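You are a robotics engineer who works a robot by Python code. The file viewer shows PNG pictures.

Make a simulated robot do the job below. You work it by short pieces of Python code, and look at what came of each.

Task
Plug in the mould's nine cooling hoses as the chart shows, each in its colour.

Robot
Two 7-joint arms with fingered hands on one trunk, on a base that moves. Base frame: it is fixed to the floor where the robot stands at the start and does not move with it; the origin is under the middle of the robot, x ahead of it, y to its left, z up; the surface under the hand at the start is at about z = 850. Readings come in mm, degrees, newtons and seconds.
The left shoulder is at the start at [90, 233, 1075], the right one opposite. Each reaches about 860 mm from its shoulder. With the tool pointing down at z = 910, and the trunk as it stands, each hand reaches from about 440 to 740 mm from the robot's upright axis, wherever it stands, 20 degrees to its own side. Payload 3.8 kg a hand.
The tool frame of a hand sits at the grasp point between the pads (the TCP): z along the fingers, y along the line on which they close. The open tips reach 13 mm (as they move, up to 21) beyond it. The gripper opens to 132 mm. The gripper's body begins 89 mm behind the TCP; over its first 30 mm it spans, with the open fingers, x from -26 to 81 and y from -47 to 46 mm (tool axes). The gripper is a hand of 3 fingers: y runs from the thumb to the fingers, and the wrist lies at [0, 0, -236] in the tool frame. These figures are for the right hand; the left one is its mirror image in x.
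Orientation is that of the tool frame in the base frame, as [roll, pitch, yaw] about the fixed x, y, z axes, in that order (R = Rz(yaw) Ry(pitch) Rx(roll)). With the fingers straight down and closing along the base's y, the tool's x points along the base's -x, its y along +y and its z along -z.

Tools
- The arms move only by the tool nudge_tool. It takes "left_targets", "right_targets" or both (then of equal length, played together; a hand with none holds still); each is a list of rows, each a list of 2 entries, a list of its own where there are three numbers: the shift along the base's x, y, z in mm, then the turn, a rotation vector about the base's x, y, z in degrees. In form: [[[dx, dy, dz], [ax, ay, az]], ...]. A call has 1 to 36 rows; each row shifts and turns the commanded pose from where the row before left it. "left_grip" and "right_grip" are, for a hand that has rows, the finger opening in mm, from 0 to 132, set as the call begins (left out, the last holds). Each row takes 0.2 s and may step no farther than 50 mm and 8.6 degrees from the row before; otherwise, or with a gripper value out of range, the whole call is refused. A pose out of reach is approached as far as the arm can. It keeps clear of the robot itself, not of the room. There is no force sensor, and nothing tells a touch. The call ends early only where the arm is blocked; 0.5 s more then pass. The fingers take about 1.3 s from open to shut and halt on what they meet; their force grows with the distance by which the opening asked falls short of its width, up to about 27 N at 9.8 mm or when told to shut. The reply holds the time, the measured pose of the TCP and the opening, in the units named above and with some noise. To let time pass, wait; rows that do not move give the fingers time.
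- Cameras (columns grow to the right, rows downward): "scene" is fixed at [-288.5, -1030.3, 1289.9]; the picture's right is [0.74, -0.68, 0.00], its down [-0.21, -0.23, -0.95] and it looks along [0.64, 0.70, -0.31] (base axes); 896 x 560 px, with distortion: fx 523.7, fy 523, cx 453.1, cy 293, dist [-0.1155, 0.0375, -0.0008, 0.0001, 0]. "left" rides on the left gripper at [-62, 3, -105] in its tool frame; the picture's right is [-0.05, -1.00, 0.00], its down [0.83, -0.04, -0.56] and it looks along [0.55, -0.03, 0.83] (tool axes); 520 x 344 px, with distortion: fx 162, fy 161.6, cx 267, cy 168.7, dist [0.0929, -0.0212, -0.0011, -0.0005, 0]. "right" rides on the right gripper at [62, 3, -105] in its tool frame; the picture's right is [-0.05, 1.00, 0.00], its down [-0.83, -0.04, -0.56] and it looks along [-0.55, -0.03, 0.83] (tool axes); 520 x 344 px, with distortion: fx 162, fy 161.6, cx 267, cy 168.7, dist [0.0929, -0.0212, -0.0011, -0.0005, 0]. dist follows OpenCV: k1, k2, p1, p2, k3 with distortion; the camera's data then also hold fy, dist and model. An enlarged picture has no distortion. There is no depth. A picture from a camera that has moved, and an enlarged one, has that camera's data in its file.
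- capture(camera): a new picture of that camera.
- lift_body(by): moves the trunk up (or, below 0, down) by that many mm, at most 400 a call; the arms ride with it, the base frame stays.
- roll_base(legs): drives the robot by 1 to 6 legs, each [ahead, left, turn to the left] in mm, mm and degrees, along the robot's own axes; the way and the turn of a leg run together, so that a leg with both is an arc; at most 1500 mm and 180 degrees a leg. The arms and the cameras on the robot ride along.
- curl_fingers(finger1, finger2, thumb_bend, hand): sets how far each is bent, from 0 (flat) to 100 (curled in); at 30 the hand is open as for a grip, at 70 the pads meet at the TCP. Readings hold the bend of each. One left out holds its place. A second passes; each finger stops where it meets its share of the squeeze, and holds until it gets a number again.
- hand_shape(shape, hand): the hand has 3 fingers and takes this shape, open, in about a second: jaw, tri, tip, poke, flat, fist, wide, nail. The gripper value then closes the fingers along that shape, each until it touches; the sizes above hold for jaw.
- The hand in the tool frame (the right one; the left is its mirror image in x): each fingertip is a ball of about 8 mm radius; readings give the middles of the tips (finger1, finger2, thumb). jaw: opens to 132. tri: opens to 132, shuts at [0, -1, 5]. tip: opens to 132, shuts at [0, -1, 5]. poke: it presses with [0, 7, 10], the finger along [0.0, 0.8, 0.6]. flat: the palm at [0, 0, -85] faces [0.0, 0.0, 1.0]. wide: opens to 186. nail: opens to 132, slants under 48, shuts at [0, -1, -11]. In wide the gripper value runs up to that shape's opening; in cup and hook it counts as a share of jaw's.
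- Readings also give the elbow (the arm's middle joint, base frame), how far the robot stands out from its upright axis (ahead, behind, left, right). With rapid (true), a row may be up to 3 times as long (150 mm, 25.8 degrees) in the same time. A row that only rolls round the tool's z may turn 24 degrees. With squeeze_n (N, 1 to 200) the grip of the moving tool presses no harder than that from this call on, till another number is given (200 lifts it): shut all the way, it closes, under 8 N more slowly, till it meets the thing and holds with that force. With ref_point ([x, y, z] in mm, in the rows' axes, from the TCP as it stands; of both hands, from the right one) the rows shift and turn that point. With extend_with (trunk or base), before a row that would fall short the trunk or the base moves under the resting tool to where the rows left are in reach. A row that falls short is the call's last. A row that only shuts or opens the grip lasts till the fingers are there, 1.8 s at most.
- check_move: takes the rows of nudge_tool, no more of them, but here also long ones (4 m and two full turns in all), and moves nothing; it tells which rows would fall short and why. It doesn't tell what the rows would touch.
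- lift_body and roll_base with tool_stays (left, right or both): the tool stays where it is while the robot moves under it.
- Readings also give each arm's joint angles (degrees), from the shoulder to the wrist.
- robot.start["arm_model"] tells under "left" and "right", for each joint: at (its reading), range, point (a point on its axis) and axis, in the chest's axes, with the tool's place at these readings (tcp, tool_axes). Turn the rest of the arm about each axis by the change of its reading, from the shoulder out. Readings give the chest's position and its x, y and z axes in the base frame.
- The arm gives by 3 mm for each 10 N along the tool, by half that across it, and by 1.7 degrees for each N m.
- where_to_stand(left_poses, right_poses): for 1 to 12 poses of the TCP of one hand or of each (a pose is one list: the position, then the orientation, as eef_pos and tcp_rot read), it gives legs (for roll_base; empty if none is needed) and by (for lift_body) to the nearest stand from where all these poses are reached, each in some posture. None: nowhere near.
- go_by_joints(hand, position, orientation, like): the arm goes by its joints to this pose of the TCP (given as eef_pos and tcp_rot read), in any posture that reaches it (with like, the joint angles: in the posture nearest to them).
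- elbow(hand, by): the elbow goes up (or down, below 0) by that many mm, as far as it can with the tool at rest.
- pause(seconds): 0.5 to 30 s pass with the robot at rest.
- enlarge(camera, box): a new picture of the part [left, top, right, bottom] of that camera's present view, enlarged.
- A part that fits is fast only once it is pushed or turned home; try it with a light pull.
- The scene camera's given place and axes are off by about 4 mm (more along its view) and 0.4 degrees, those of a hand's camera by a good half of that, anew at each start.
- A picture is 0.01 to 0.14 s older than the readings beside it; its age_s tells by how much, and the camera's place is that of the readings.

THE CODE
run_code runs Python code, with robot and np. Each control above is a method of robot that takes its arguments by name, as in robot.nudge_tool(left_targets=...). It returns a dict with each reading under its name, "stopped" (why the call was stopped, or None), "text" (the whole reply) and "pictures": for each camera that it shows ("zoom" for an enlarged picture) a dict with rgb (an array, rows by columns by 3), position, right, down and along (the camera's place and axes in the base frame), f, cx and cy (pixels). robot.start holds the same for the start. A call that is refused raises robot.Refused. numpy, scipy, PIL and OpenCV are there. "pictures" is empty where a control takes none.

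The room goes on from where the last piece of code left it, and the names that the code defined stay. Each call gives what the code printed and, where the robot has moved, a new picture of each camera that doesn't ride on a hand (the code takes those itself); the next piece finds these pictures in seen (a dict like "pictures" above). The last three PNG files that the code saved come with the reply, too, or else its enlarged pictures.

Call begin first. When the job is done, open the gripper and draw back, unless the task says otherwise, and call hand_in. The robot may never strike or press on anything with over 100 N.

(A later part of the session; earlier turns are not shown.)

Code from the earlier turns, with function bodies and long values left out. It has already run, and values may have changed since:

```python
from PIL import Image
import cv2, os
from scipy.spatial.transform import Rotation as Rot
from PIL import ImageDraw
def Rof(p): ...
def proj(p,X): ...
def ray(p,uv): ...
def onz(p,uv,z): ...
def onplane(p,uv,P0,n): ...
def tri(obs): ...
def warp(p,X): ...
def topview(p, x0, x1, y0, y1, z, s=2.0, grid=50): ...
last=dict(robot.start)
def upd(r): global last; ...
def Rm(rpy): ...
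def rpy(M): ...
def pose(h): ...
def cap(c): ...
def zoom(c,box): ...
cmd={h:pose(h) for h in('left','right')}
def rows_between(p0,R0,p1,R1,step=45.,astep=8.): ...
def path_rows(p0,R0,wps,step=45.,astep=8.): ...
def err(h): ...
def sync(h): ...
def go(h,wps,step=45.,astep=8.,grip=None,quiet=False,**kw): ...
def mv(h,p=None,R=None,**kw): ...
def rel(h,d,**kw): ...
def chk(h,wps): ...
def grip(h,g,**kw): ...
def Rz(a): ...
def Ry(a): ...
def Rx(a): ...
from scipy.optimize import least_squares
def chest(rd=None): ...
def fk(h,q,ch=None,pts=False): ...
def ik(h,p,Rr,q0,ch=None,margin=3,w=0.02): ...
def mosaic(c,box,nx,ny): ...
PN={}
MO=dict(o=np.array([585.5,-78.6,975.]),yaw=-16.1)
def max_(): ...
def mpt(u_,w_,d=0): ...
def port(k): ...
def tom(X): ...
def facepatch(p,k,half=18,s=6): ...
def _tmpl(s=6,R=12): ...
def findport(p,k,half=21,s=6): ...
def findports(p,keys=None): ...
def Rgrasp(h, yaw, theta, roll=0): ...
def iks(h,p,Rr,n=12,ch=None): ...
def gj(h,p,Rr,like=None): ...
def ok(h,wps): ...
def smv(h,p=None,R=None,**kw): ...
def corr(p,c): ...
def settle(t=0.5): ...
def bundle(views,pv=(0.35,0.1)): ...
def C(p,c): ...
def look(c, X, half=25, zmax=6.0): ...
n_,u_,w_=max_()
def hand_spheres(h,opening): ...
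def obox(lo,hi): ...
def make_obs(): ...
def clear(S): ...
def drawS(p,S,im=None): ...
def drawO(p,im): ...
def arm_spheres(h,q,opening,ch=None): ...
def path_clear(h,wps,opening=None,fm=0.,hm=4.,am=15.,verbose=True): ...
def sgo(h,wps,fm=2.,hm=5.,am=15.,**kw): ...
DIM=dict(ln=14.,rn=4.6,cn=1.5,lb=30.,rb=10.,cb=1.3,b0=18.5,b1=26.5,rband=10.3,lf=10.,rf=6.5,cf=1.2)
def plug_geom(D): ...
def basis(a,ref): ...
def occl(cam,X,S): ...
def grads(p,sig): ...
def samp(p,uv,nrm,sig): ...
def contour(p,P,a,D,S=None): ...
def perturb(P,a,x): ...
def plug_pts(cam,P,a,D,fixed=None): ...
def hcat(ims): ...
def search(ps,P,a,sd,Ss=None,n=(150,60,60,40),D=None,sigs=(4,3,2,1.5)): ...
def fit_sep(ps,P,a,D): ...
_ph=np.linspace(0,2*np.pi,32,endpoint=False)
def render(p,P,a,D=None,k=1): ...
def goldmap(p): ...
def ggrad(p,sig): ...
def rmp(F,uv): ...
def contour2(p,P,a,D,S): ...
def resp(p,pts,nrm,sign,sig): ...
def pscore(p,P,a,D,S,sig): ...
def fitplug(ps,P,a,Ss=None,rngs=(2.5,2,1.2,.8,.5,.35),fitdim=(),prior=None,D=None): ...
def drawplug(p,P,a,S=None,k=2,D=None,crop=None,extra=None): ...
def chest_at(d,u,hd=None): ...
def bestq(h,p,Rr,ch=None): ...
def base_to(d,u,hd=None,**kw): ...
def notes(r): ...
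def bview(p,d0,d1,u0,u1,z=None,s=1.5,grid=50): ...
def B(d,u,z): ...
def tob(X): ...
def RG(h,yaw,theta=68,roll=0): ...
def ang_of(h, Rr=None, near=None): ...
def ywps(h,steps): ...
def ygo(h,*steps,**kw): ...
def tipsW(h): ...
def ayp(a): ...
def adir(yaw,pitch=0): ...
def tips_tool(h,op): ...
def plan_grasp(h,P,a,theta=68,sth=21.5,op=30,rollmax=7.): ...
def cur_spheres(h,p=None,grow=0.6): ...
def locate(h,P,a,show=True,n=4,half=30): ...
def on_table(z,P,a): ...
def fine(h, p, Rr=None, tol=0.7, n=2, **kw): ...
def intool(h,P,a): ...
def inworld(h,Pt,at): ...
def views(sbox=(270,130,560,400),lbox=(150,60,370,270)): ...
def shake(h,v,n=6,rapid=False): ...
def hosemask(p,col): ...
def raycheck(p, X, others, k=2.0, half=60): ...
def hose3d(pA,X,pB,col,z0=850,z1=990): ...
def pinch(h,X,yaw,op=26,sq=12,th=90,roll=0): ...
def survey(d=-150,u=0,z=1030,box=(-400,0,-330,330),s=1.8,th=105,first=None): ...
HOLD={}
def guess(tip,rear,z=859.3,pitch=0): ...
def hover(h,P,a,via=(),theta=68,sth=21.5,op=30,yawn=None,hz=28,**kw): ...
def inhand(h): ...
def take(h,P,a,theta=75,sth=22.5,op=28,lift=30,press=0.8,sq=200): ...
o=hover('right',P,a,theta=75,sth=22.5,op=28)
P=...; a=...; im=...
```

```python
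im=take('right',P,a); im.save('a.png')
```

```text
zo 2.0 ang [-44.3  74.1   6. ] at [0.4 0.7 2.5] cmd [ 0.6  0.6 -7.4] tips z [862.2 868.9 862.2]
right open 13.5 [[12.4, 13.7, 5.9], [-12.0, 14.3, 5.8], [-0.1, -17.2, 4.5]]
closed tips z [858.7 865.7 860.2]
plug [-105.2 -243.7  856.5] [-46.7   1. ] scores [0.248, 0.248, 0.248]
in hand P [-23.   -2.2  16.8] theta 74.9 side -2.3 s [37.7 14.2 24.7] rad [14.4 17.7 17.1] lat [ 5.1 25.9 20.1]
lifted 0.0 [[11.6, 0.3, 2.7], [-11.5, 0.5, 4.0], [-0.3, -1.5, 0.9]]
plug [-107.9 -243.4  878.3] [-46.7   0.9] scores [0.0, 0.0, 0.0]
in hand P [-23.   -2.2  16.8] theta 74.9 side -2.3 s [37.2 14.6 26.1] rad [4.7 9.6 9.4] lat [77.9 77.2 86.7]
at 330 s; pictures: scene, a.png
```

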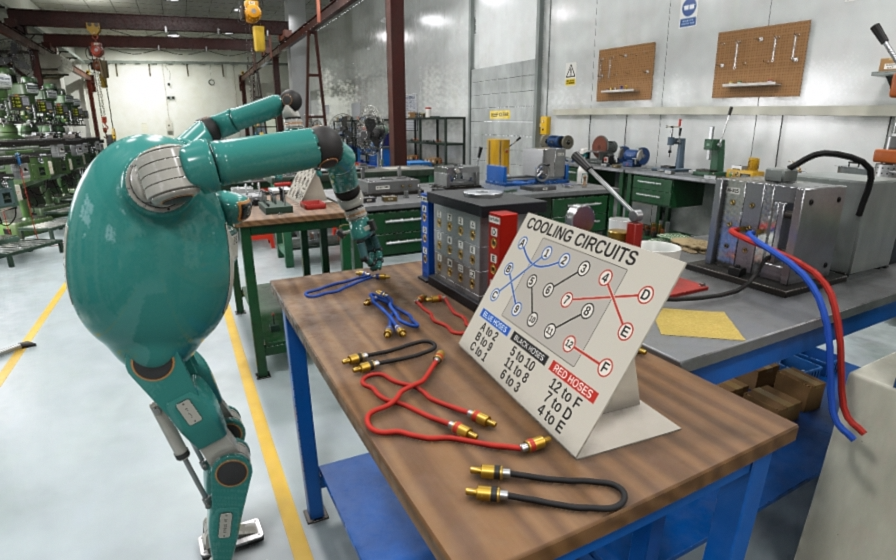

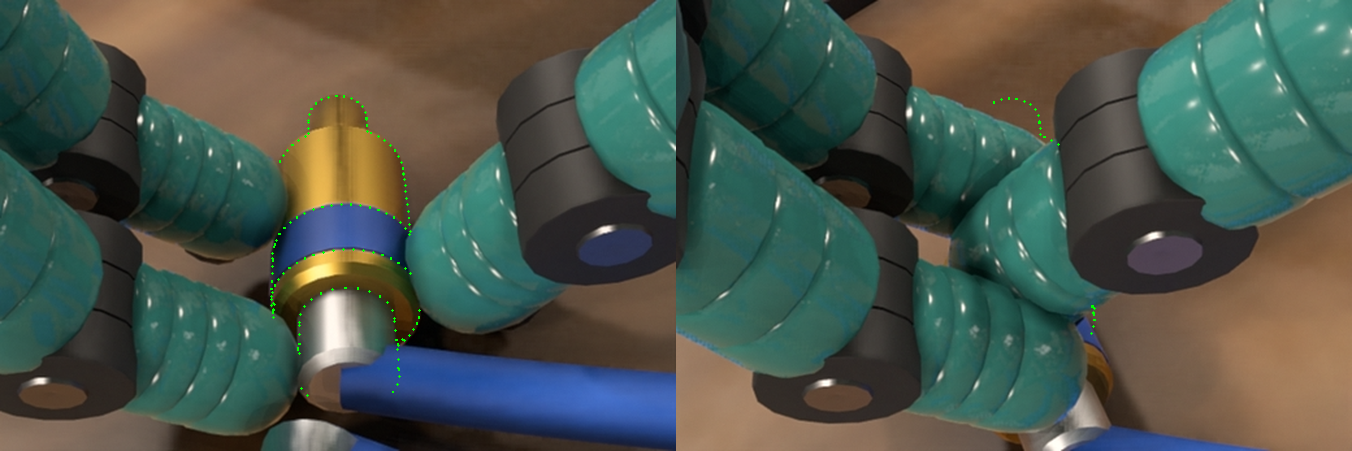

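```python
grip('right',34)
ygo('right',(B(-150,-250,930),(-30,95)),quiet=True); grip('right',100)
Rq=C(zoom('right',[170,60,350,200]),'right'); bview(Rq,-240,-60,-370,-170,z=859,s=4,grid=20).save('a.png')
```

```text
right open 34.0 [[12.0, 25.2, 4.8], [-12.5, 25.1, 5.3], [-0.4, -26.1, 4.0]]
right open 98.1 [[13.1, 57.0, 4.8], [-12.0, 56.9, 6.3], [0.3, -59.0, 4.4]]
at 334 s; pictures: scene, a.png
```

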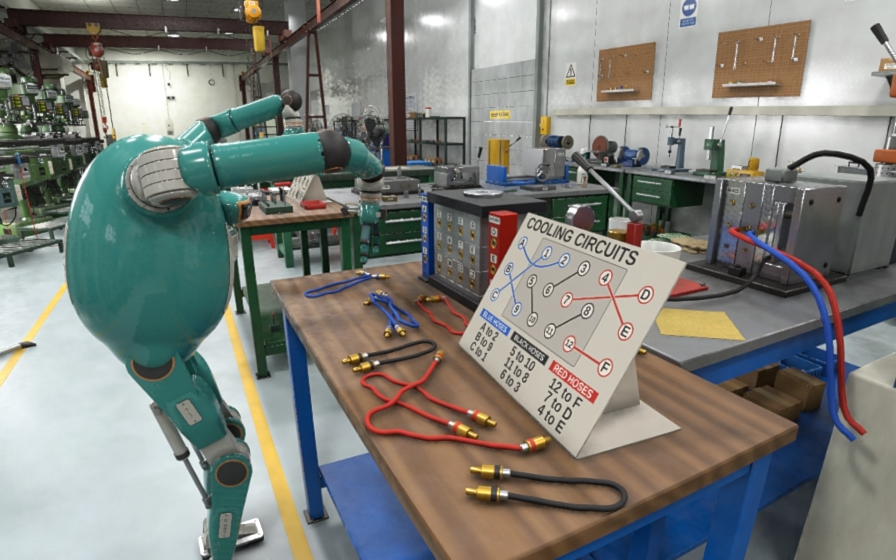

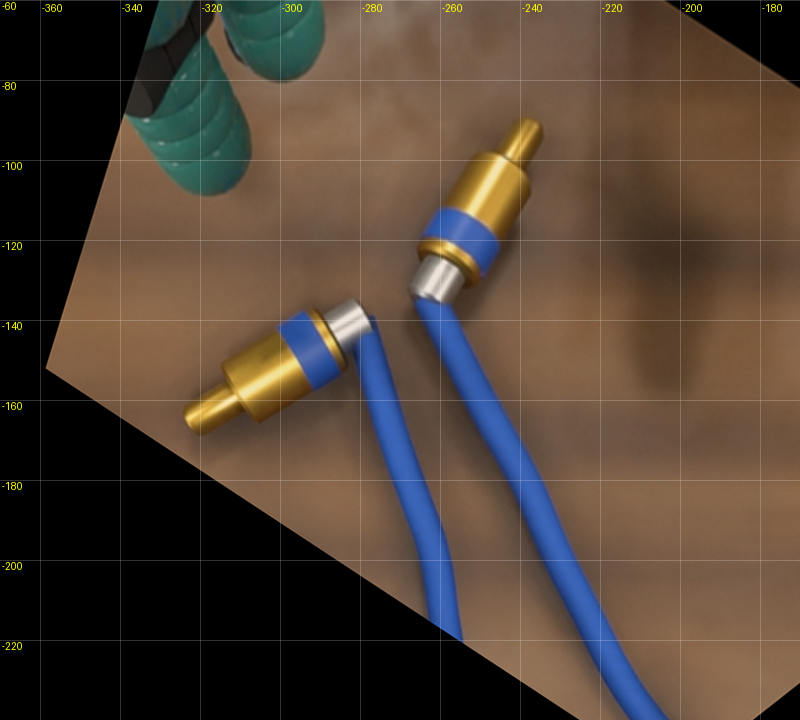

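```python
ygo('left',(B(-110,-480,1000),(-85,50)),(B(-90,-420,905),(-95,42)))
P,a=guess((-90,-236),(-133,-262))
o=hover('right',P,a,theta=80,sth=22,op=28)
P,a,im=o
zo,pg,ang=plan_grasp('right',P,a,80,22,28,rollmax=4); print(zo,ang); Rr=RG('right',*ang)
fine('right',pg+[0,0,6],Rr,step=10)
for i in range(5):
    rel('right',[0,0,-1.5],quiet=True); print(round(cmd['right'][0][2]-pg[2],1),pose('right')[0]-pg,tipsW('right')[:,2])
zl=look('left',P-15*a,40); zr=look('right',P-15*a,30)
hcat([Image.fromarray(zl['rgb']).rotate(180).resize((780,520)),Image.fromarray(zr['rgb']).rotate(180).resize((780,520))]).save('a.png')
```

```text
left [608.6 351.8 905.6] [ 179.7  -48.2 -109.9] e [-0.1  1.5  0.6] [-0.1  0.3 -0.2] open 131.8 q [62.1, 44.0, -39.4, 54.6, 110.5, -83.0, -172.9]
plug [-102.1 -244.3  856.8] [-31.3   1. ] scores [0.268, 0.268, 0.268, 0.267]
on table [-103.8 -245.2  859.7] -0.0224 q [104.9, 25.3, -100.5, 75.2, 94.2, -64.7, 12.4]
1.6179670327180702 (np.float64(-31.267610043213125), np.float64(78.99371132674912), np.float64(4.0))
2.5 [-1.   0.3  4.4] [863.5 867.  862.6]
1.0 [-1.6  0.8  2.7] [861.9 865.3 860.9]
-0.5 [-1.4  0.7  2.2] [861.3 864.8 860.4]
-2.0 [-1.5  0.4  1.7] [860.8 864.2 860.9]
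-3.5 [-1.4  0.4  1.2] [860.3 863.7 860.4]
at 343 s; pictures: scene, a.png
```

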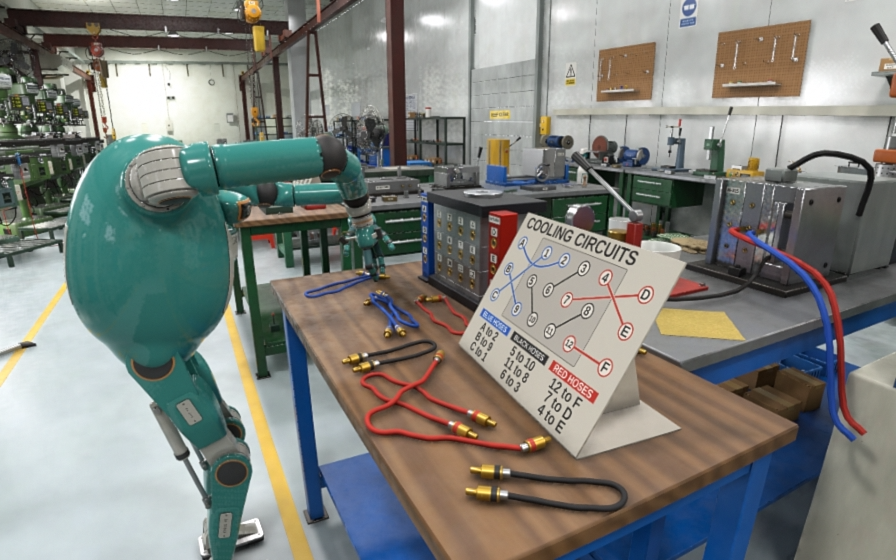

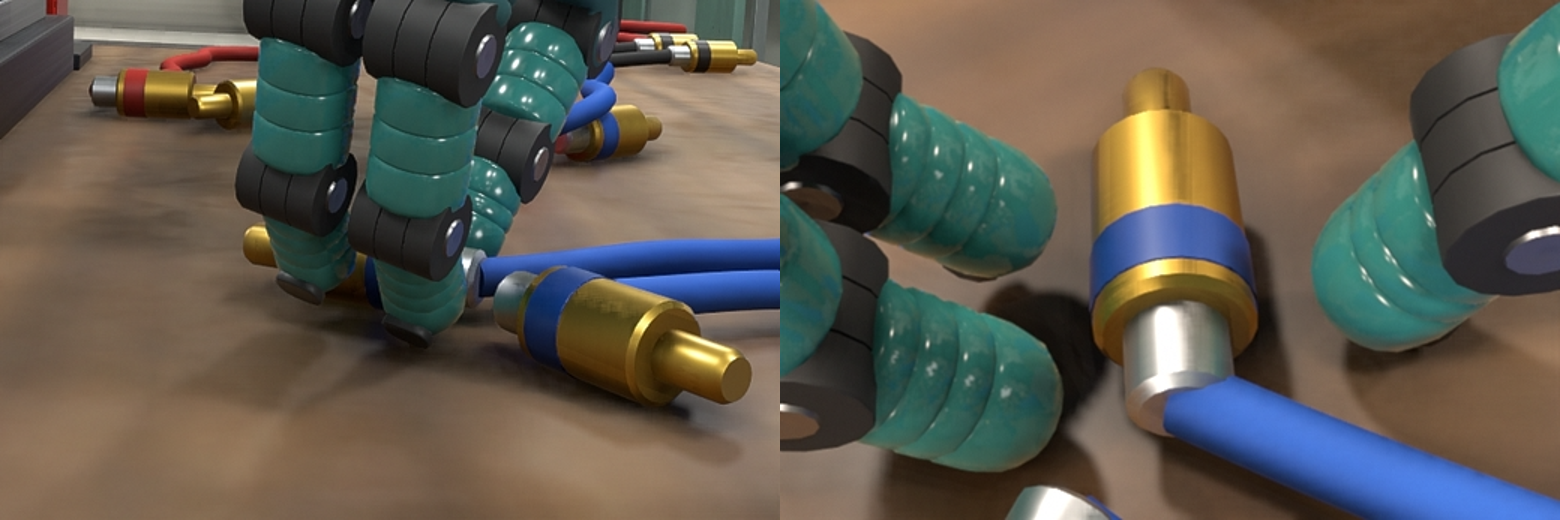

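```python
rel('right',[0,0,2.5],quiet=True); print(pose('right')[0]-pg,tipsW('right')[:,2])
p,Rr=pose('right'); HOLD['right']=((P-p)@Rr,a@Rr)
grip('right',0,squeeze_n=10); print(tipsW('right')[:,2])
ims=[];ims2=[]
for dz in(0,4,4,12):
    if dz: rel('right',[0,0,dz],step=4,quiet=True)
    print(round(pose('right')[0][2]-pg[2],1),last['right_opening'],last['right_fingertips'])
    ims.append(Image.fromarray(look('left',P-15*a+[0,0,8],40)['rgb']).rotate(180)); ims2.append(inhand('right').resize((520,347)))
o=Image.new('RGB',(2080,694)); o.paste(hcat(ims),(0,0)); o.paste(hcat(ims2),(0,347)); o.save('a.png')
```

```text
[-1.4  0.4  1.3] [860.2 863.8 860.5]
right open 11.0 [[11.9, 11.5, 5.4], [-11.4, 14.3, 5.1], [0.2, -17.3, 4.6]]
[860.3 865.3 861.4]
2.1 11.0 [[11.9, 11.5, 5.4], [-11.4, 14.3, 5.1], [0.2, -17.3, 4.6]]
plug [-102.4 -242.1  857.3] [-33.3   0.5] scores [0.273, 0.272, 0.272]
in hand P [-24.6  -2.2  14.9] theta 79.2 side -2.1 s [38.1 15.4 25.7] rad [12.6 17.5 17. ] lat [11.4 24.1 18.8]
4.1 10.0 [[12.3, 11.9, 5.0], [-13.0, 12.1, 6.5], [-0.1, -15.2, 4.5]]
plug [-103.  -241.6  858. ] [-34.3  -1.7] scores [0.274, 0.273, 0.273]
in hand P [-23.6  -1.8  16. ] theta 77.1 side -3.2 s [38.1 13.2 24.7] rad [12.  14.9 15.9] lat [12.9 27.4 21.9]
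8.9 10.1 [[12.3, 11.9, 5.0], [-13.0, 12.1, 6.5], [-0.1, -15.2, 4.5]]
plug [-103.4 -241.7  862.3] [-34.4  -1.9] scores [0.27, 0.269, 0.269]
in hand P [-22.5  -2.2  16.2] theta 76.9 side -3.3 s [37.2 12.2 23.7] rad [12.4 15.5 15.7] lat [14.1 28.1 23.8]
21.2 10.1 [[12.3, 11.9, 5.0], [-13.0, 12.1, 6.5], [-0.1, -15.2, 4.5]]
plug [-102.6 -239.9  875.7] [-34.3  -1.4] scores [0.249, 0.249, 0.249]
in hand P [-24.   -3.4  15.4] theta 77.4 side -3.2 s [38.5 13.5 25. ] rad [13.4 16.  14.3] lat [ 9.4 22.9 22.1]
at 347 s; pictures: scene
```

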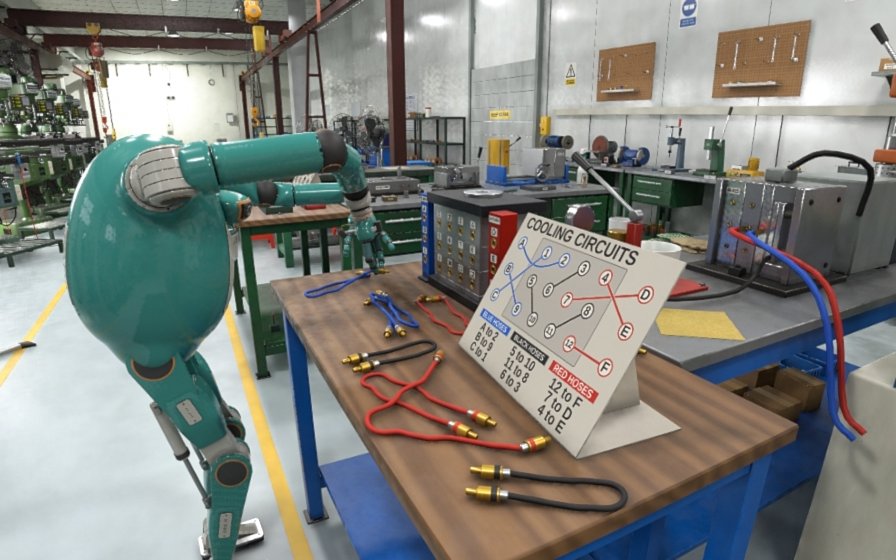

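```python
o.resize((1800,600)).save('b.png')
```

```text
at 347 s; pictures: b.png
```

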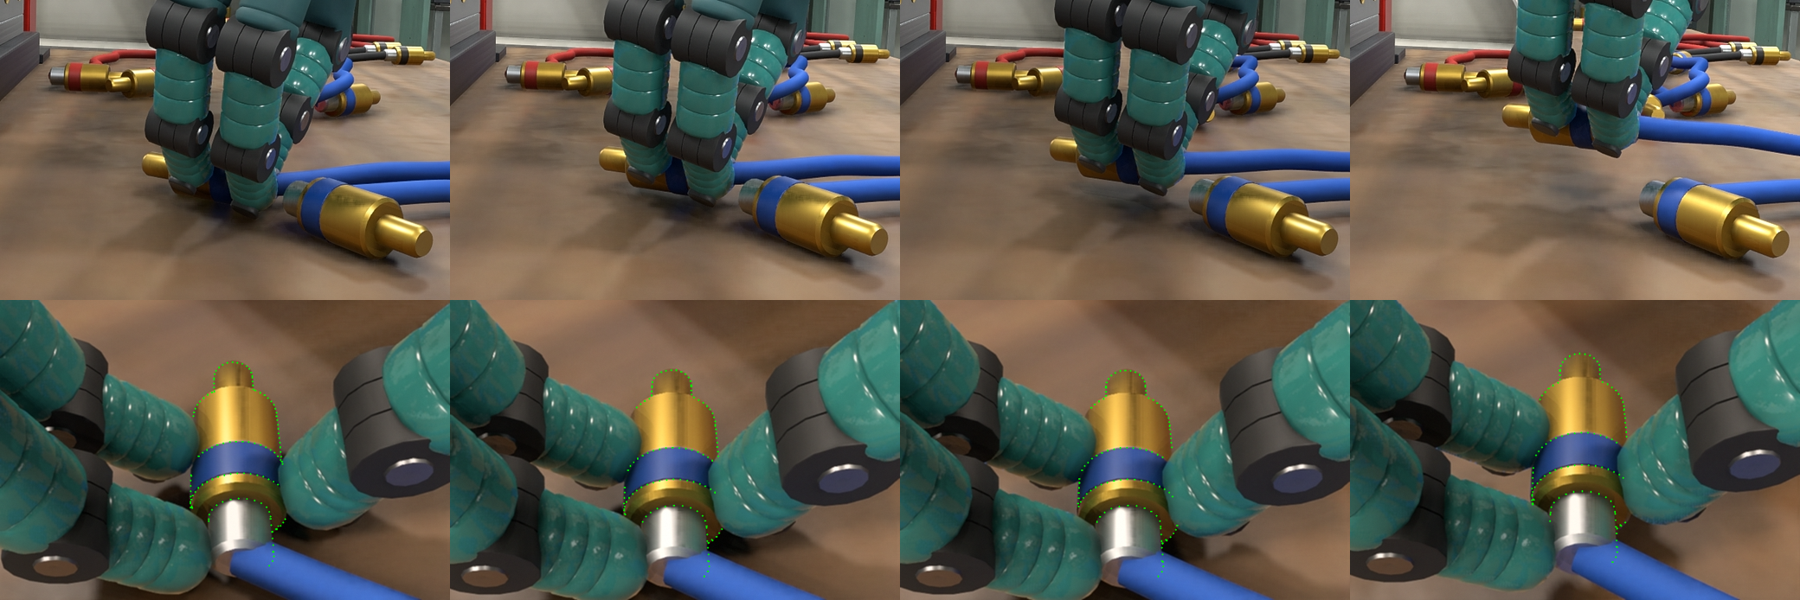

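```python
def target_pose(h,k,gap,roll=0.,pitch=0.):
    # tool pose that puts the held plug on port k's axis, its nipple tip gap mm from the face
    Pt,at=HOLD[h]; th=np.degrees(np.arccos(at[2])); R0=RG(h,0,th-pitch,roll); want=adir(0,pitch)
    v=np.cross(R0@at,want); R1=Rot.from_rotvec(v/np.linalg.norm(v)*np.arcsin(np.linalg.norm(v))).as_matrix()@R0 if np.linalg.norm(v)>1e-6 else R0
    Pw=port(k)-gap*n_-14*want
    return Pw-R1@Pt,R1
def pnp(zs,verbose=True,keys=None):
    # one correction for pictures taken from the same resting camera
    ob=[(z,k,r) for z in zs for k,r in findports(z,keys).items()]
    def f(x):
        return np.concatenate([(proj(corr(z,x),port(k))-r[0])/(0.5+z['f']/1500) for z,k,r in ob]+[x/np.array([.8,.8,.8,.15,.15,.15])])
    s=least_squares(f,np.zeros(6),loss='soft_l1')
    if verbose: print('pnp',[k for z,k,r in ob],np.round(s.x,2).tolist(),'res',np.abs(s.fun[:-6]).max().round(1) if ob else None)
    return s.x
n_,u_,w_=max_()
p1,R1=target_pose('right','C',20); print(tob(p1),ang_of('right',R1))
sgo('right',[(cmd['right'][0]+[0,0,35],None),(p1-30*n_,R1),(p1,R1)],step=15)
ygo('left',(B(-60,-370,925),(-85,38)))
settle(1)
P,a=inworld('right',*HOLD['right'])
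zw=C(zoom('right',[150,80,390,240]),'right'); zr=look('right',P,30)
lw=C(zoom('left',[200,120,340,215]),'left'); zl=look('left',P,30)
hcat([Image.fromarray(x['rgb']).rotate(180) for x in(zw,zr)]).save('a.png'); hcat([Image.fromarray(x['rgb']).rotate(180) for x in(lw,zl)]).save('b.png')
```

```text
[ -60.9 -186.9  923.6] [ 3.2 77.4 -0. ]
right [577.7 117.4 925.6] [-179.7   12.9  168.3] e [ 0.9 -0.2  2. ] [-0.3 -0.2 -0. ] open 10.1 q [102.6, 33.0, -97.5, 68.5, 96.3, -64.5, -37.3]
left [623.7 294.1 923.8] [179.8 -52.4 -99.9] e [-1.1 -0.2 -1.2] [-0.4  0.2 -0.1] open 131.8 q [61.8, 41.1, -37.6, 59.0, 108.6, -72.5, -161.2]
at 352 s; pictures: scene, a.png, b.png
```

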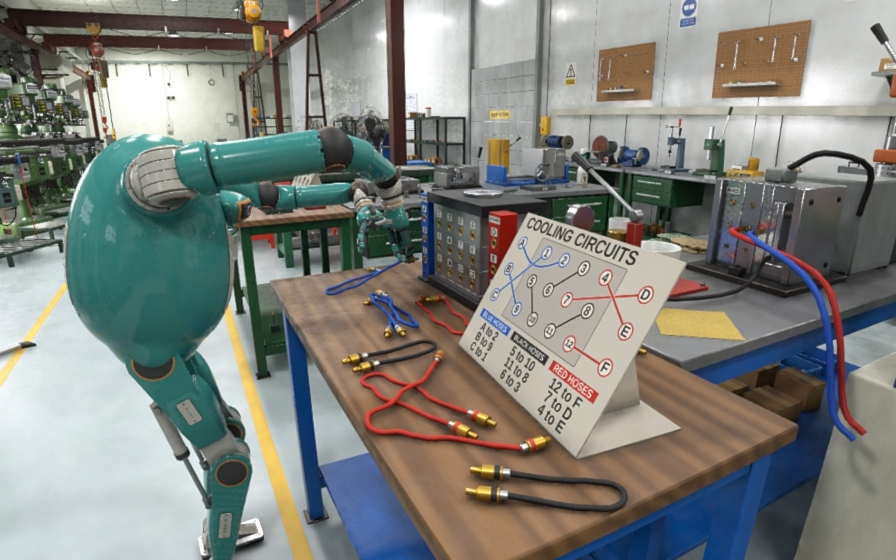

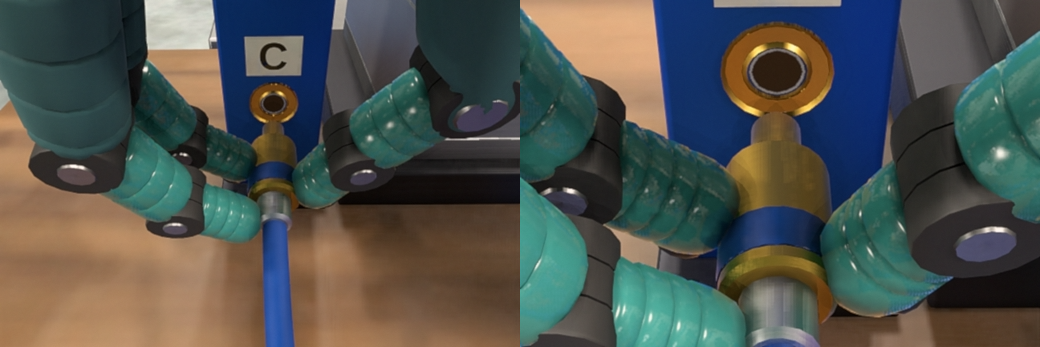

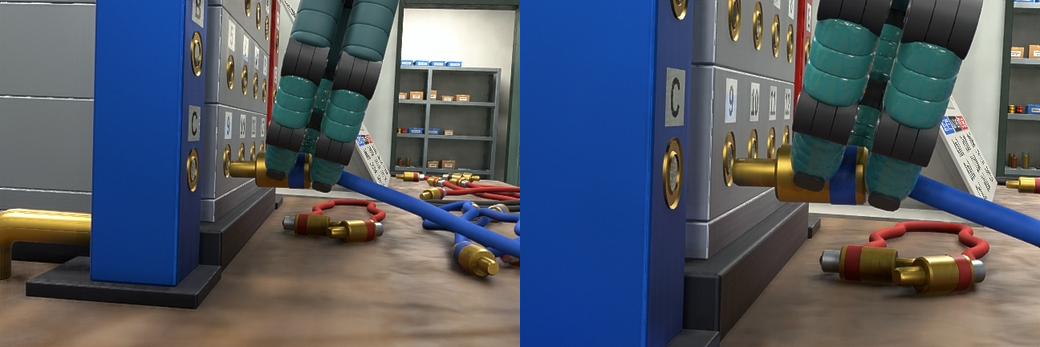

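```python
x=pnp([zw,zr]); zr2=corr(zr,x); S=cur_spheres('right')
Pr,ar=fitplug([zr2],P,a,Ss=[S],rngs=(3,2,1.2,.8,.5,.35))
def rel_port(P,a,k):
    t=tom(P+14*a)-np.r_[0,PN[k]]; return t,np.array(ayp(a))
print('right only',rel_port(Pr,ar,'C'))
print({k:r[1:] for k,r in findports(zl).items()})
k=3; im=Image.fromarray(zl['rgb']).resize((520*k,347*k),Image.LANCZOS); d=ImageDraw.Draw(im)
ring=lambda key,r,dd=0: mpt(PN[key][0]+r*np.cos(_ph),PN[key][1]+r*np.sin(_ph),dd+0*_ph)
for x_,y_ in (proj(zl,ring('C',5.3))+.5)*k-.5: d.ellipse([x_-1,y_-1,x_+1,y_+1],fill=(255,0,255))
uv,nrm,vis=contour(zl,Pr,ar,DIM,S)
for x_,y_ in (uv[vis]+.5)*k-.5: d.ellipse([x_-1,y_-1,x_+1,y_+1],fill=(0,255,0))
hcat([drawplug(zr2,Pr,ar,S,k=1.5).rotate(180),im.rotate(180).crop([380,330,1250,700])]).save('a.png')
```

```text
pnp ['C', 'C'] [0.06, 0.02, -0.0, -0.0, 0.01, -0.0] res 0.1
right only (array([-18.4,  -2.2,   1.4]), array([2.1, 1.8]))
{}
at 352 s; pictures: a.png
```

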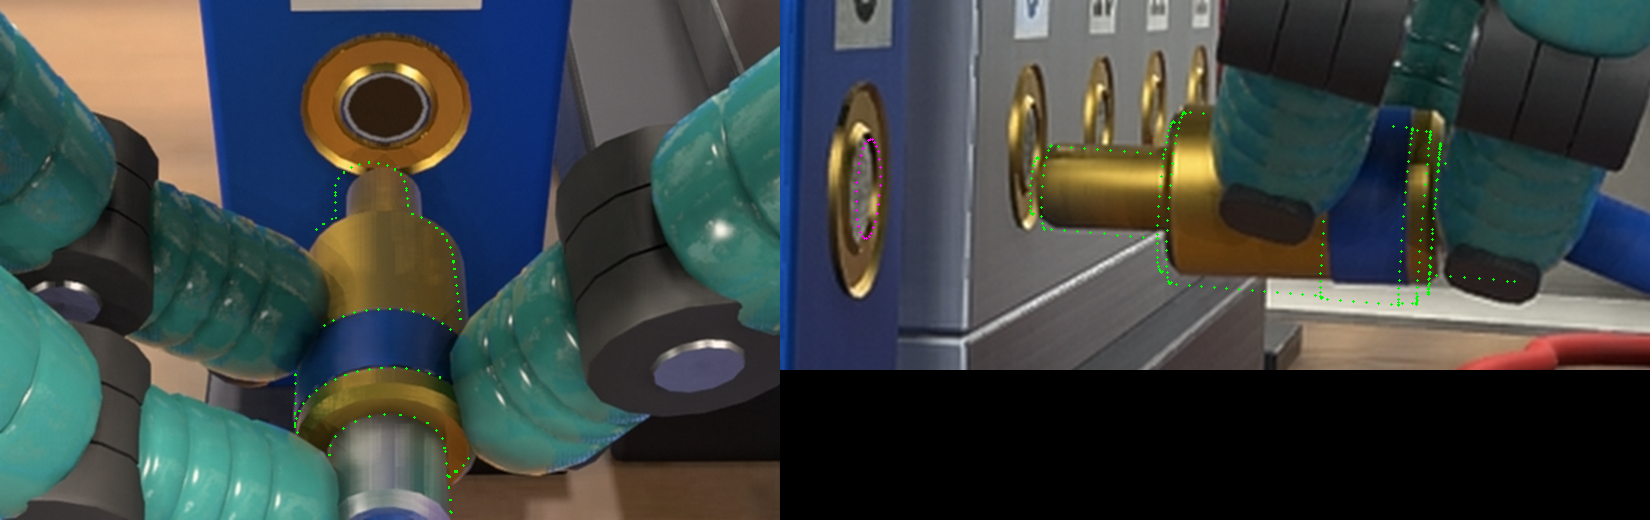

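```python
def goldmap(p):
    if 'gm' not in p:
        lo,hi=p.get('gth',(0.09,0.21))
        im=cv2.GaussianBlur(p['rgb'].astype(np.float32),(0,0),0.7); g=(np.minimum(im[...,1],im[...,0])-im[...,2])/(im.sum(-1)+25)
        p['gm']=np.clip((g-lo)/(hi-lo),0,1).astype(np.float32)
    return p['gm']
def fresh(p,gth=None):
    q={k:v for k,v in p.items() if not(k=='gm' or k.startswith('gg'))}
    if gth: q['gth']=gth
    return q
_contour=contour
def contour(p,P,a,D,S=None):
    uv,nrm,vis=_contour(p,P,a,D,S)
    if p.get('rings'):
        X=onplane(p,np.nan_to_num(uv),MO['o'],n_); t=tom(X)[:,1:]
        dmin=np.min([np.linalg.norm(t-v,axis=1) for v in PN.values()],0); vis=vis&(dmin>13.5)
    return uv,nrm,vis
zr3=fresh(zr2,(0.0,0.12)); zr3['rings']=True
Pr,ar=fitplug([zr3],P,a,Ss=[S],rngs=(3,2,1.2,.8,.5,.35)); print('right only',rel_port(Pr,ar,'C'))
zl3=fresh(zl,(0.05,0.17)); zl3['rings']=False
Pj,aj=fitplug([zr3,zl3],Pr,ar,Ss=[S,S],rngs=(1.5,1.2,.8,.5,.35)); print('joint',rel_port(Pj,aj,'C'))
v=Pr-14*ar-zr3['position']; print('scale',((Pj-14*aj)-(Pr-14*ar))@v/(v@v))
hcat([drawplug(zr3,Pr,ar,S,k=1.5,crop=30).rotate(180),drawplug(zr3,Pj,aj,S,k=1.5,crop=30).rotate(180),drawplug(zl3,Pj,aj,S,k=3,crop=30).rotate(180)]).save('a.png')
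Image.fromarray((goldmap(zr3)*255).astype(np.uint8)).rotate(180).save('b.png')
```

```text
right only (array([-19. ,  -1.6,   1.6]), array([1.2, 1.3]))
joint (array([-18.8,  -1.6,   1.6]), array([1.3, 1.4]))
scale 0.0020518756371233687
at 352 s; pictures: a.png, b.png
```

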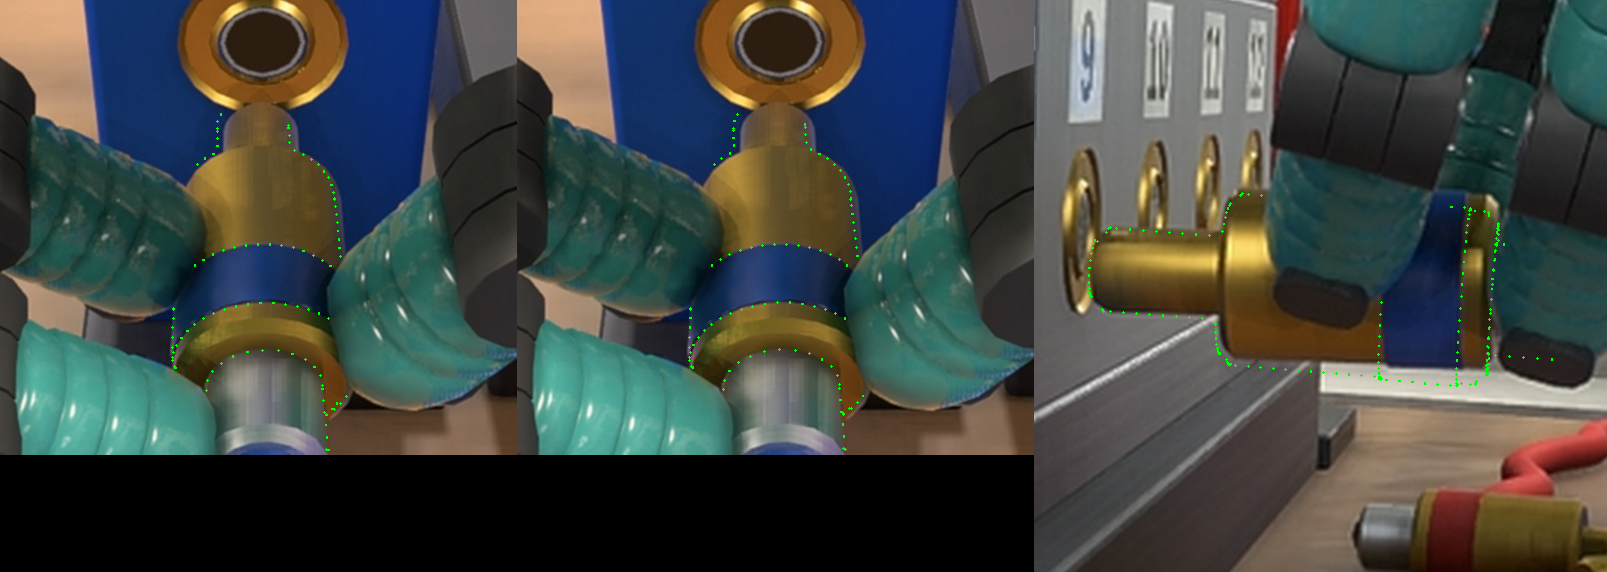

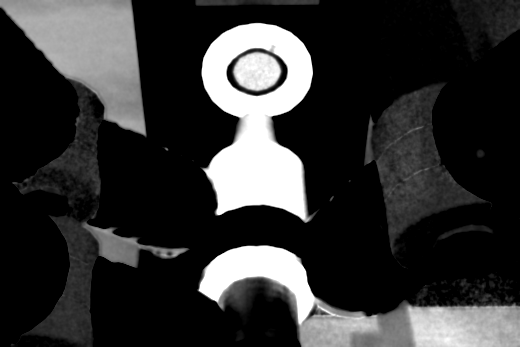

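```python
def mrel(h,d=0,u=0,w=0,**kw): return rel(h,d*n_+u*u_+w*w_,quiet=True,**kw)
def sidepic(k,cam='left',half=30,size=(260,520)):
    z=look(cam,port(k)-15*n_,half); im=Image.fromarray(z['rgb']); return im.rotate(180) if cam!='scene' else im
p0=pose('right')[0].copy()
mrel('right',15.5,0.9,-1.5,step=6); settle()
print(tom(pose('right')[0])-tom(p0))
ims=[sidepic('C')]; ims2=[sidepic('C','right')]
for dd in(6,5):
    mrel('right',dd,step=3); print(tom(pose('right')[0])-tom(p0),tom(cmd['right'][0])-tom(pose('right')[0]),last['right_fingertips'])
    ims.append(sidepic('C')); ims2.append(sidepic('C','right'))
def vcat(ims):
    W=max(i.width for i in ims);H=sum(i.height for i in ims); o=Image.new('RGB',(W,H)); y=0
    for i in ims: o.paste(i,(0,y)); y+=i.height
    return o
vcat([hcat(ims),hcat(ims2)]).save('a.png')
```

```text
[15.6  1.5 -0.3]
[20.5  1.7 -0.4] [ 0.1 -0.9 -2.9] [[12.3, 11.9, 5.0], [-12.5, 11.9, 4.6], [-0.1, -15.2, 4.5]]
[24.6  0.4 -1.4] [ 1.   0.4 -1.9] [[12.3, 11.9, 5.0], [-12.5, 11.9, 4.6], [-0.1, -15.2, 4.5]]
at 355 s; pictures: scene, a.png
```

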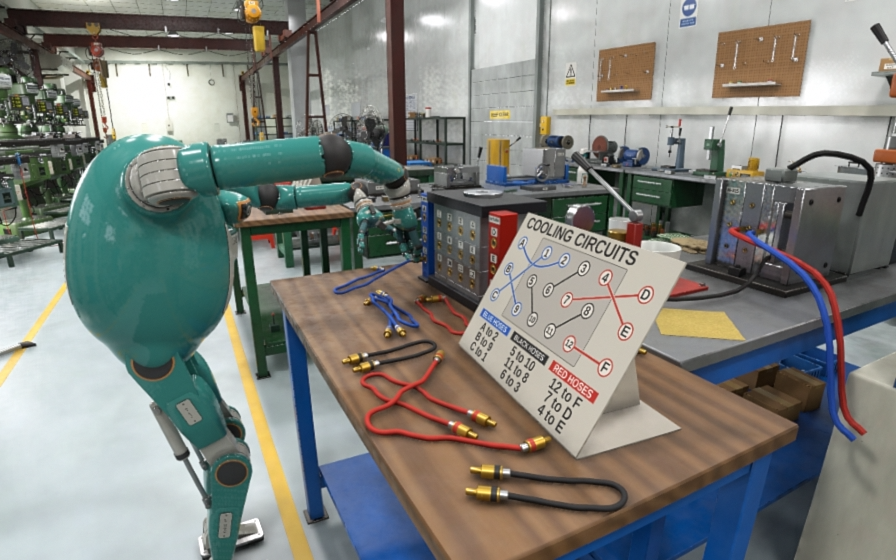

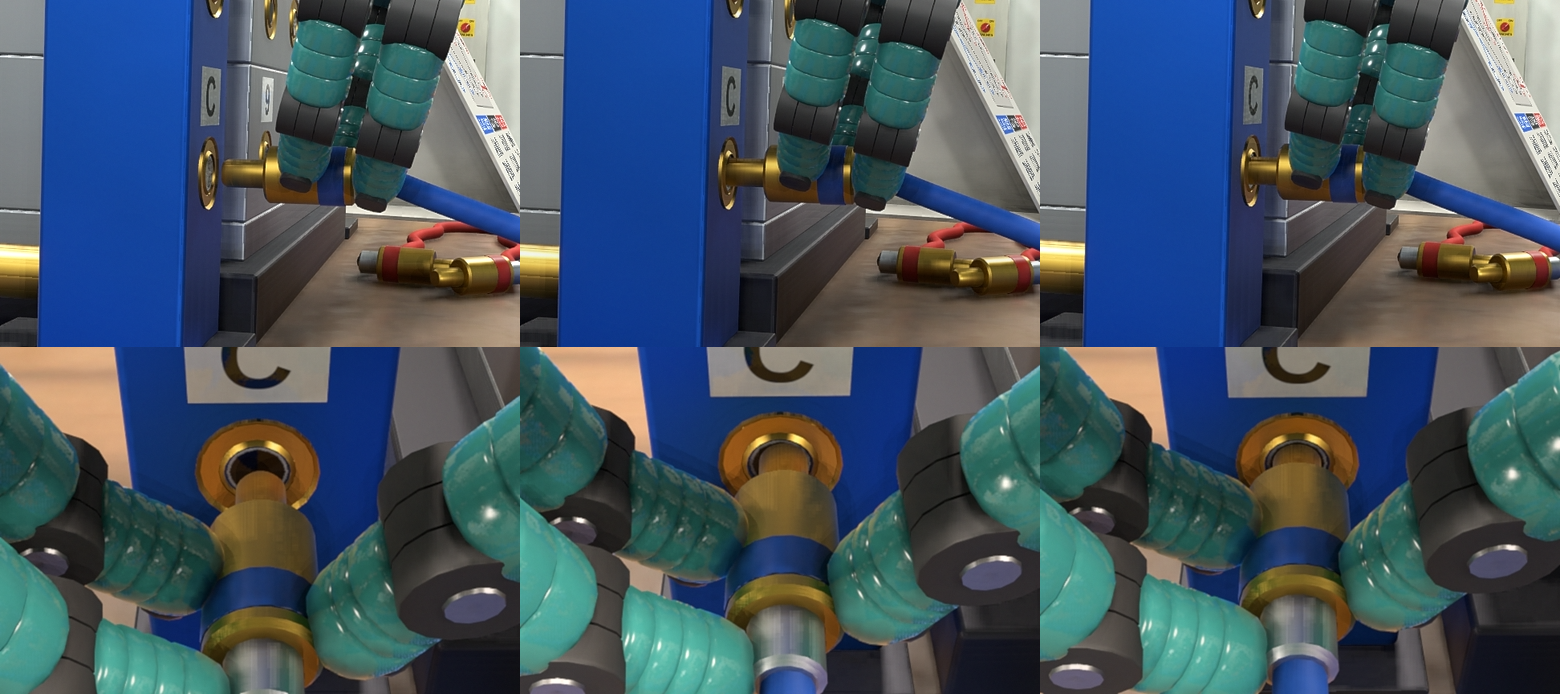

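```python
ims=[];ims2=[]
for dd in(4,4,3):
    mrel('right',dd,step=3,squeeze_n=15,grip=0); print(tom(pose('right')[0])-tom(p0),tom(cmd['right'][0])-tom(pose('right')[0]),last['right_fingertips'])
    ims.append(sidepic('C')); ims2.append(sidepic('C','right'))
vcat([hcat(ims),hcat(ims2)]).save('a.png')
```

```text
[28.5  0.9 -1.7] [ 1.2 -0.1 -1.6] [[12.3, 11.9, 5.0], [-12.6, 11.8, 5.9], [-0.1, -15.2, 4.5]]
[28.6  1.4 -0.9] [ 5.  -0.6 -2.4] [[12.3, 11.9, 5.0], [-12.6, 11.8, 5.9], [-0.1, -15.2, 4.5]]
[31.2  0.4 -1.2] [ 5.4  0.4 -2.1] [[12.3, 11.9, 5.0], [-12.6, 11.8, 5.9], [-0.1, -15.2, 4.5]]
at 357 s; pictures: scene, a.png
```

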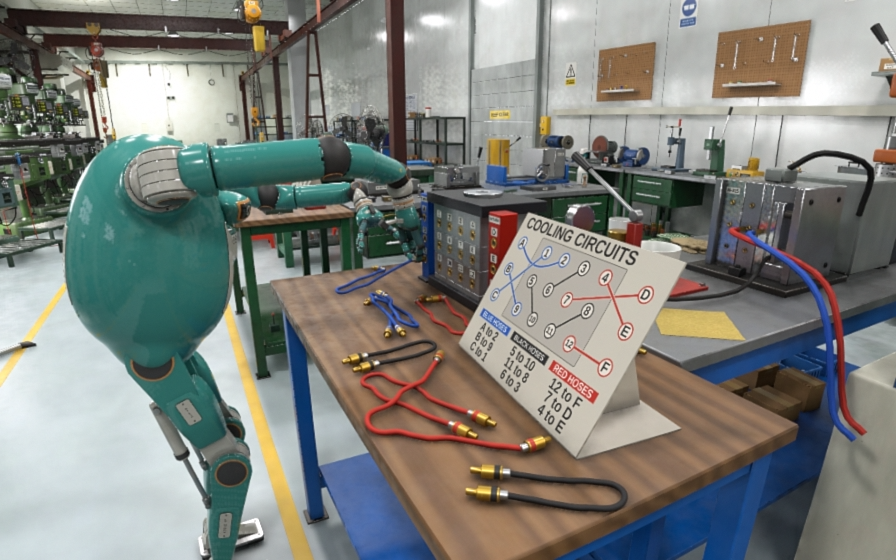

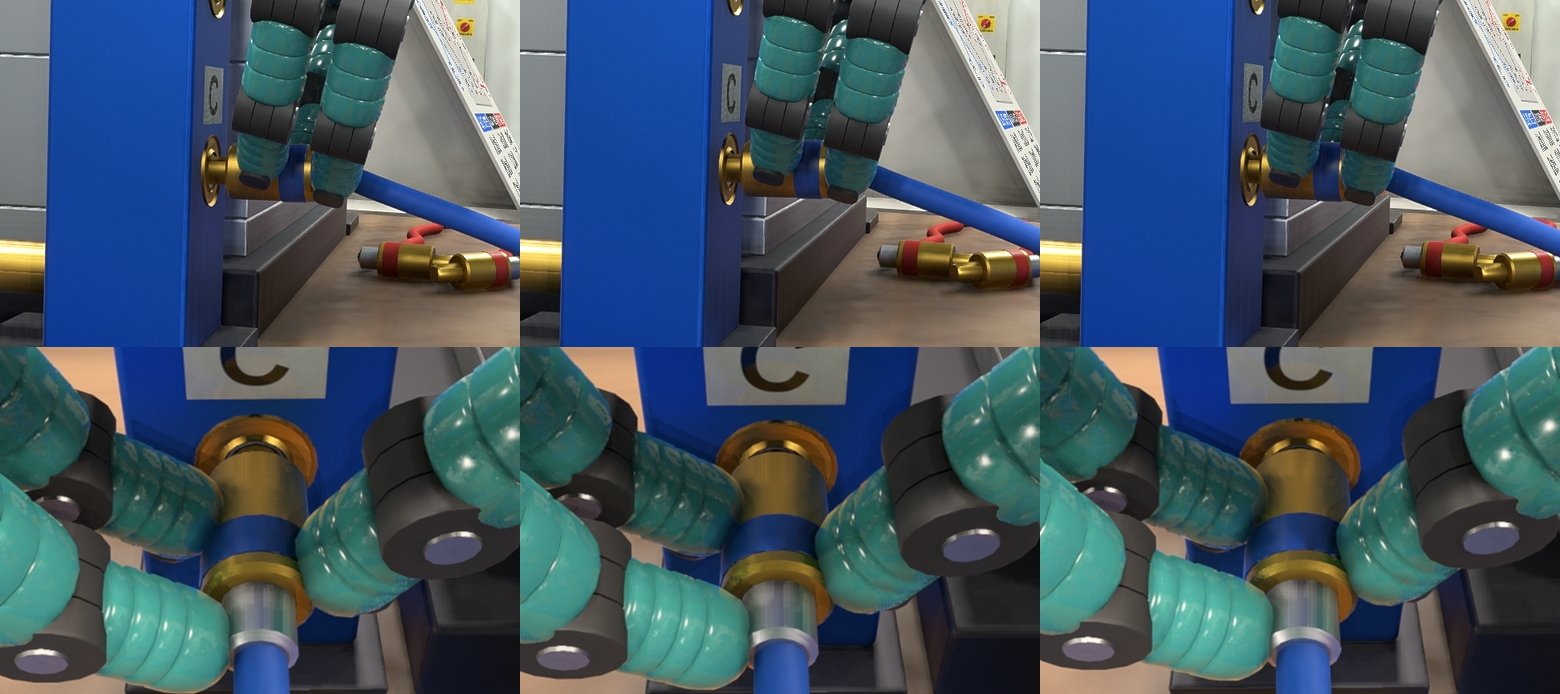

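```python
def sidefit(k,cam='left',P0=None,show=True):
    z=fresh(look(cam,port(k)-15*n_,20),(0.05,0.17)); S=cur_spheres('right'); return z,S
z,S=sidefit('C')
def ruler(z,k,kk=3,crop=32):
    im=Image.fromarray(z['rgb']); im=im.resize((im.width*kk,im.height*kk),Image.LANCZOS); d=ImageDraw.Draw(im)
    for x_,y_ in (proj(z,ring(k,11.5))+.5)*kk-.5: d.ellipse([x_-1,y_-1,x_+1,y_+1],fill=(255,0,255))
    for g in range(0,42,2):
        x_,y_=(proj(z,mpt(PN[k][0],PN[k][1]-9.6,-g))+.5)*kk-.5; d.line([x_,y_-(8 if g%10==0 else 3),x_,y_+(8 if g%10==0 else 3)],fill=(0,255,0))
    c=(proj(z,port(k)-16*n_)+.5)*kk; r=crop*kk*z['f']/((port(k)-z['position'])@z['along'])
    im=im.crop([int(c[0]-r),int(c[1]-r*.65),int(c[0]+r),int(c[1]+r*.65)])
    return im.rotate(180) if z['down'][2]>0 else im
ruler(z,'C',4).save('a.png'); print(err('right'))
```

```text
(array([-5.1,  1.8,  2.1]), array([-0.3,  0.1,  0.1]))
at 357 s; pictures: a.png
```

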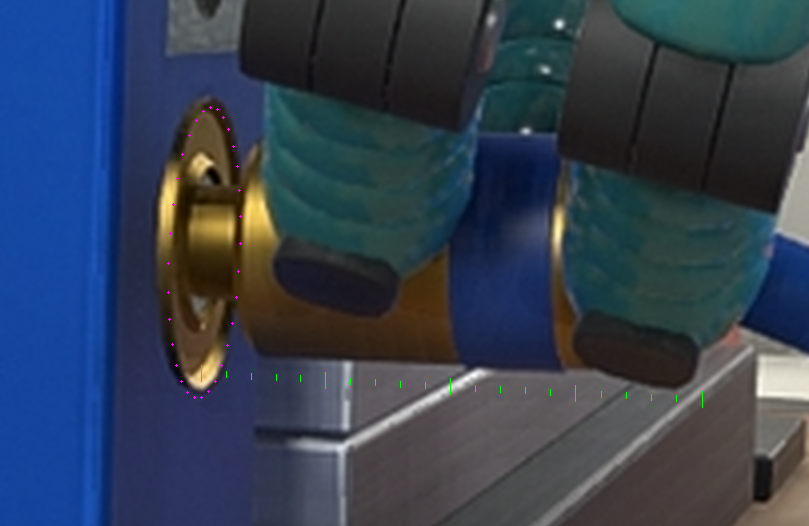

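```python
grip('right',0,squeeze_n=200)
ims=[]
for dd in(2,2,2):
    mrel('right',dd,step=3); print(tom(pose('right')[0])-tom(p0),tom(cmd['right'][0])-tom(pose('right')[0]),last['right_fingertips'])
    ims.append(ruler(sidefit('C')[0],'C',3))
hcat(ims).save('a.png')
```

```text
right open 9.9 [[12.3, 11.9, 5.0], [-11.8, 11.7, 5.2], [0.1, -14.2, 2.5]]
[32.   0.3 -0.8] [ 6.6  0.5 -2.5] [[12.3, 11.9, 5.0], [-11.8, 11.7, 5.2], [0.1, -14.2, 2.5]]
[35.8  0.6 -2.6] [ 4.9  0.2 -0.7] [[12.3, 11.9, 5.0], [-12.0, 11.7, 5.7], [-0.1, -12.2, 2.9]]
[36.6  0.5 -1.1] [ 6.1  0.3 -2.2] [[12.3, 11.9, 5.0], [-12.0, 11.7, 5.7], [-0.1, -12.2, 2.9]]
at 359 s; pictures: scene, a.png
```

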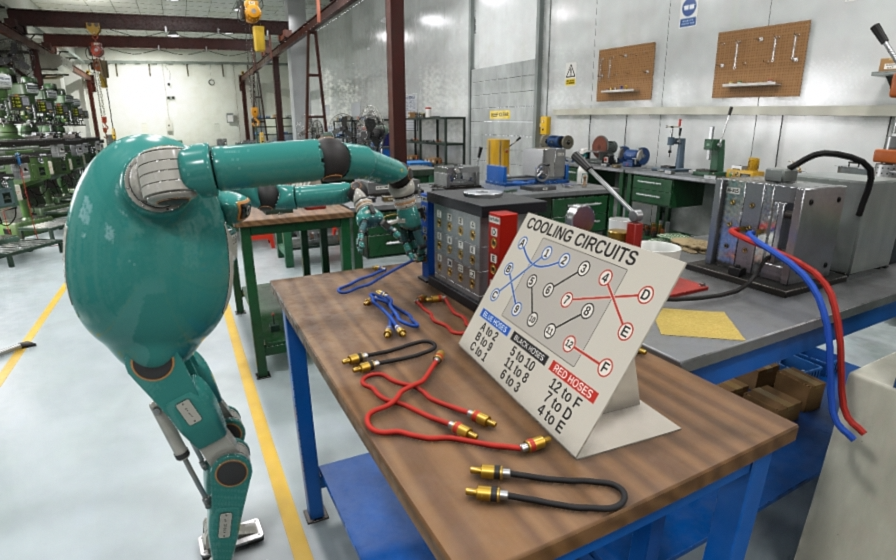

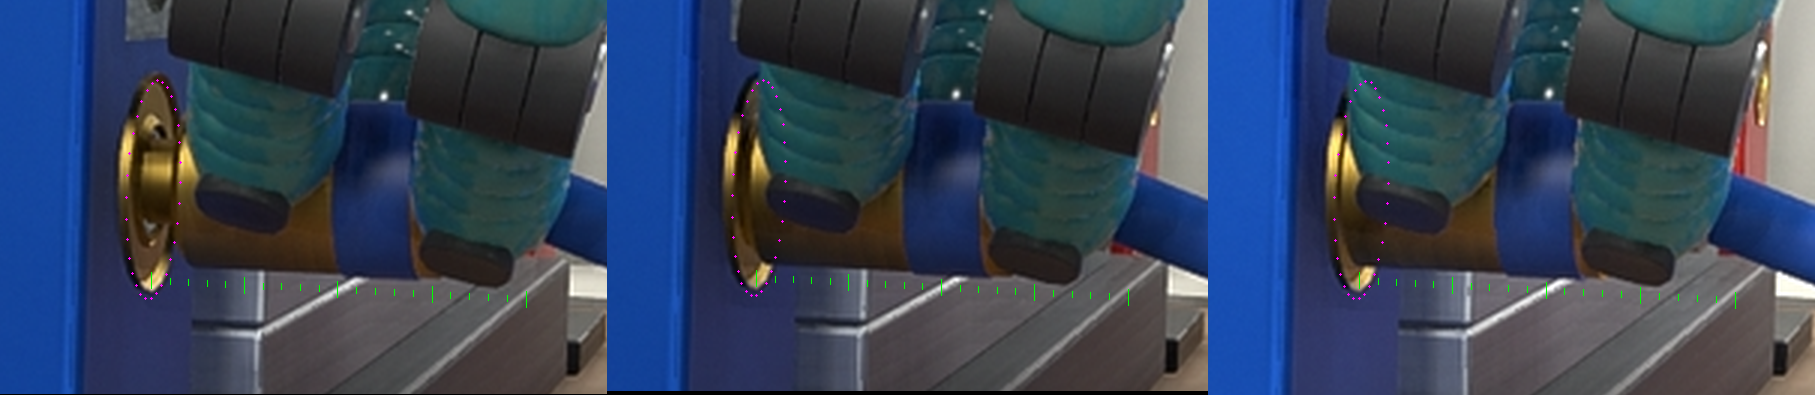

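```python
ims=[]
mrel('right',-5,step=3,squeeze_n=10,grip=0); print(tom(pose('right')[0])-tom(p0),tom(cmd['right'][0])-tom(pose('right')[0]),last['right_fingertips'])
mrel('right',-3.5,step=3); print(tom(pose('right')[0])-tom(p0),tom(cmd['right'][0])-tom(pose('right')[0]),last['right_fingertips'])
ims.append(ruler(sidefit('C')[0],'C',3))
mrel('right',1.5,step=3)
grip('right',30)
mrel('right',-12,0,25,step=10); mrel('right',-25,0,20,step=15); settle(1)
ims.append(ruler(sidefit('C')[0],'C',3)); ims.append(sidepic('C','right'))
hcat(ims).save('a.png')
```

```text
[36.2  1.  -0.8] [ 1.5 -0.2 -2.5] [[12.3, 11.9, 5.0], [-12.0, 11.7, 5.7], [-0.1, -14.0, 2.8]]
[35.9  1.8 -1. ] [-1.7 -1.  -2.3] [[12.3, 11.9, 5.0], [-12.0, 13.3, 6.6], [-0.5, -14.0, 3.8]]
right open 30.9 [[11.9, 23.3, 5.0], [-11.9, 22.8, 5.2], [0.0, -23.2, 3.8]]
at 365 s; pictures: scene, a.png
```

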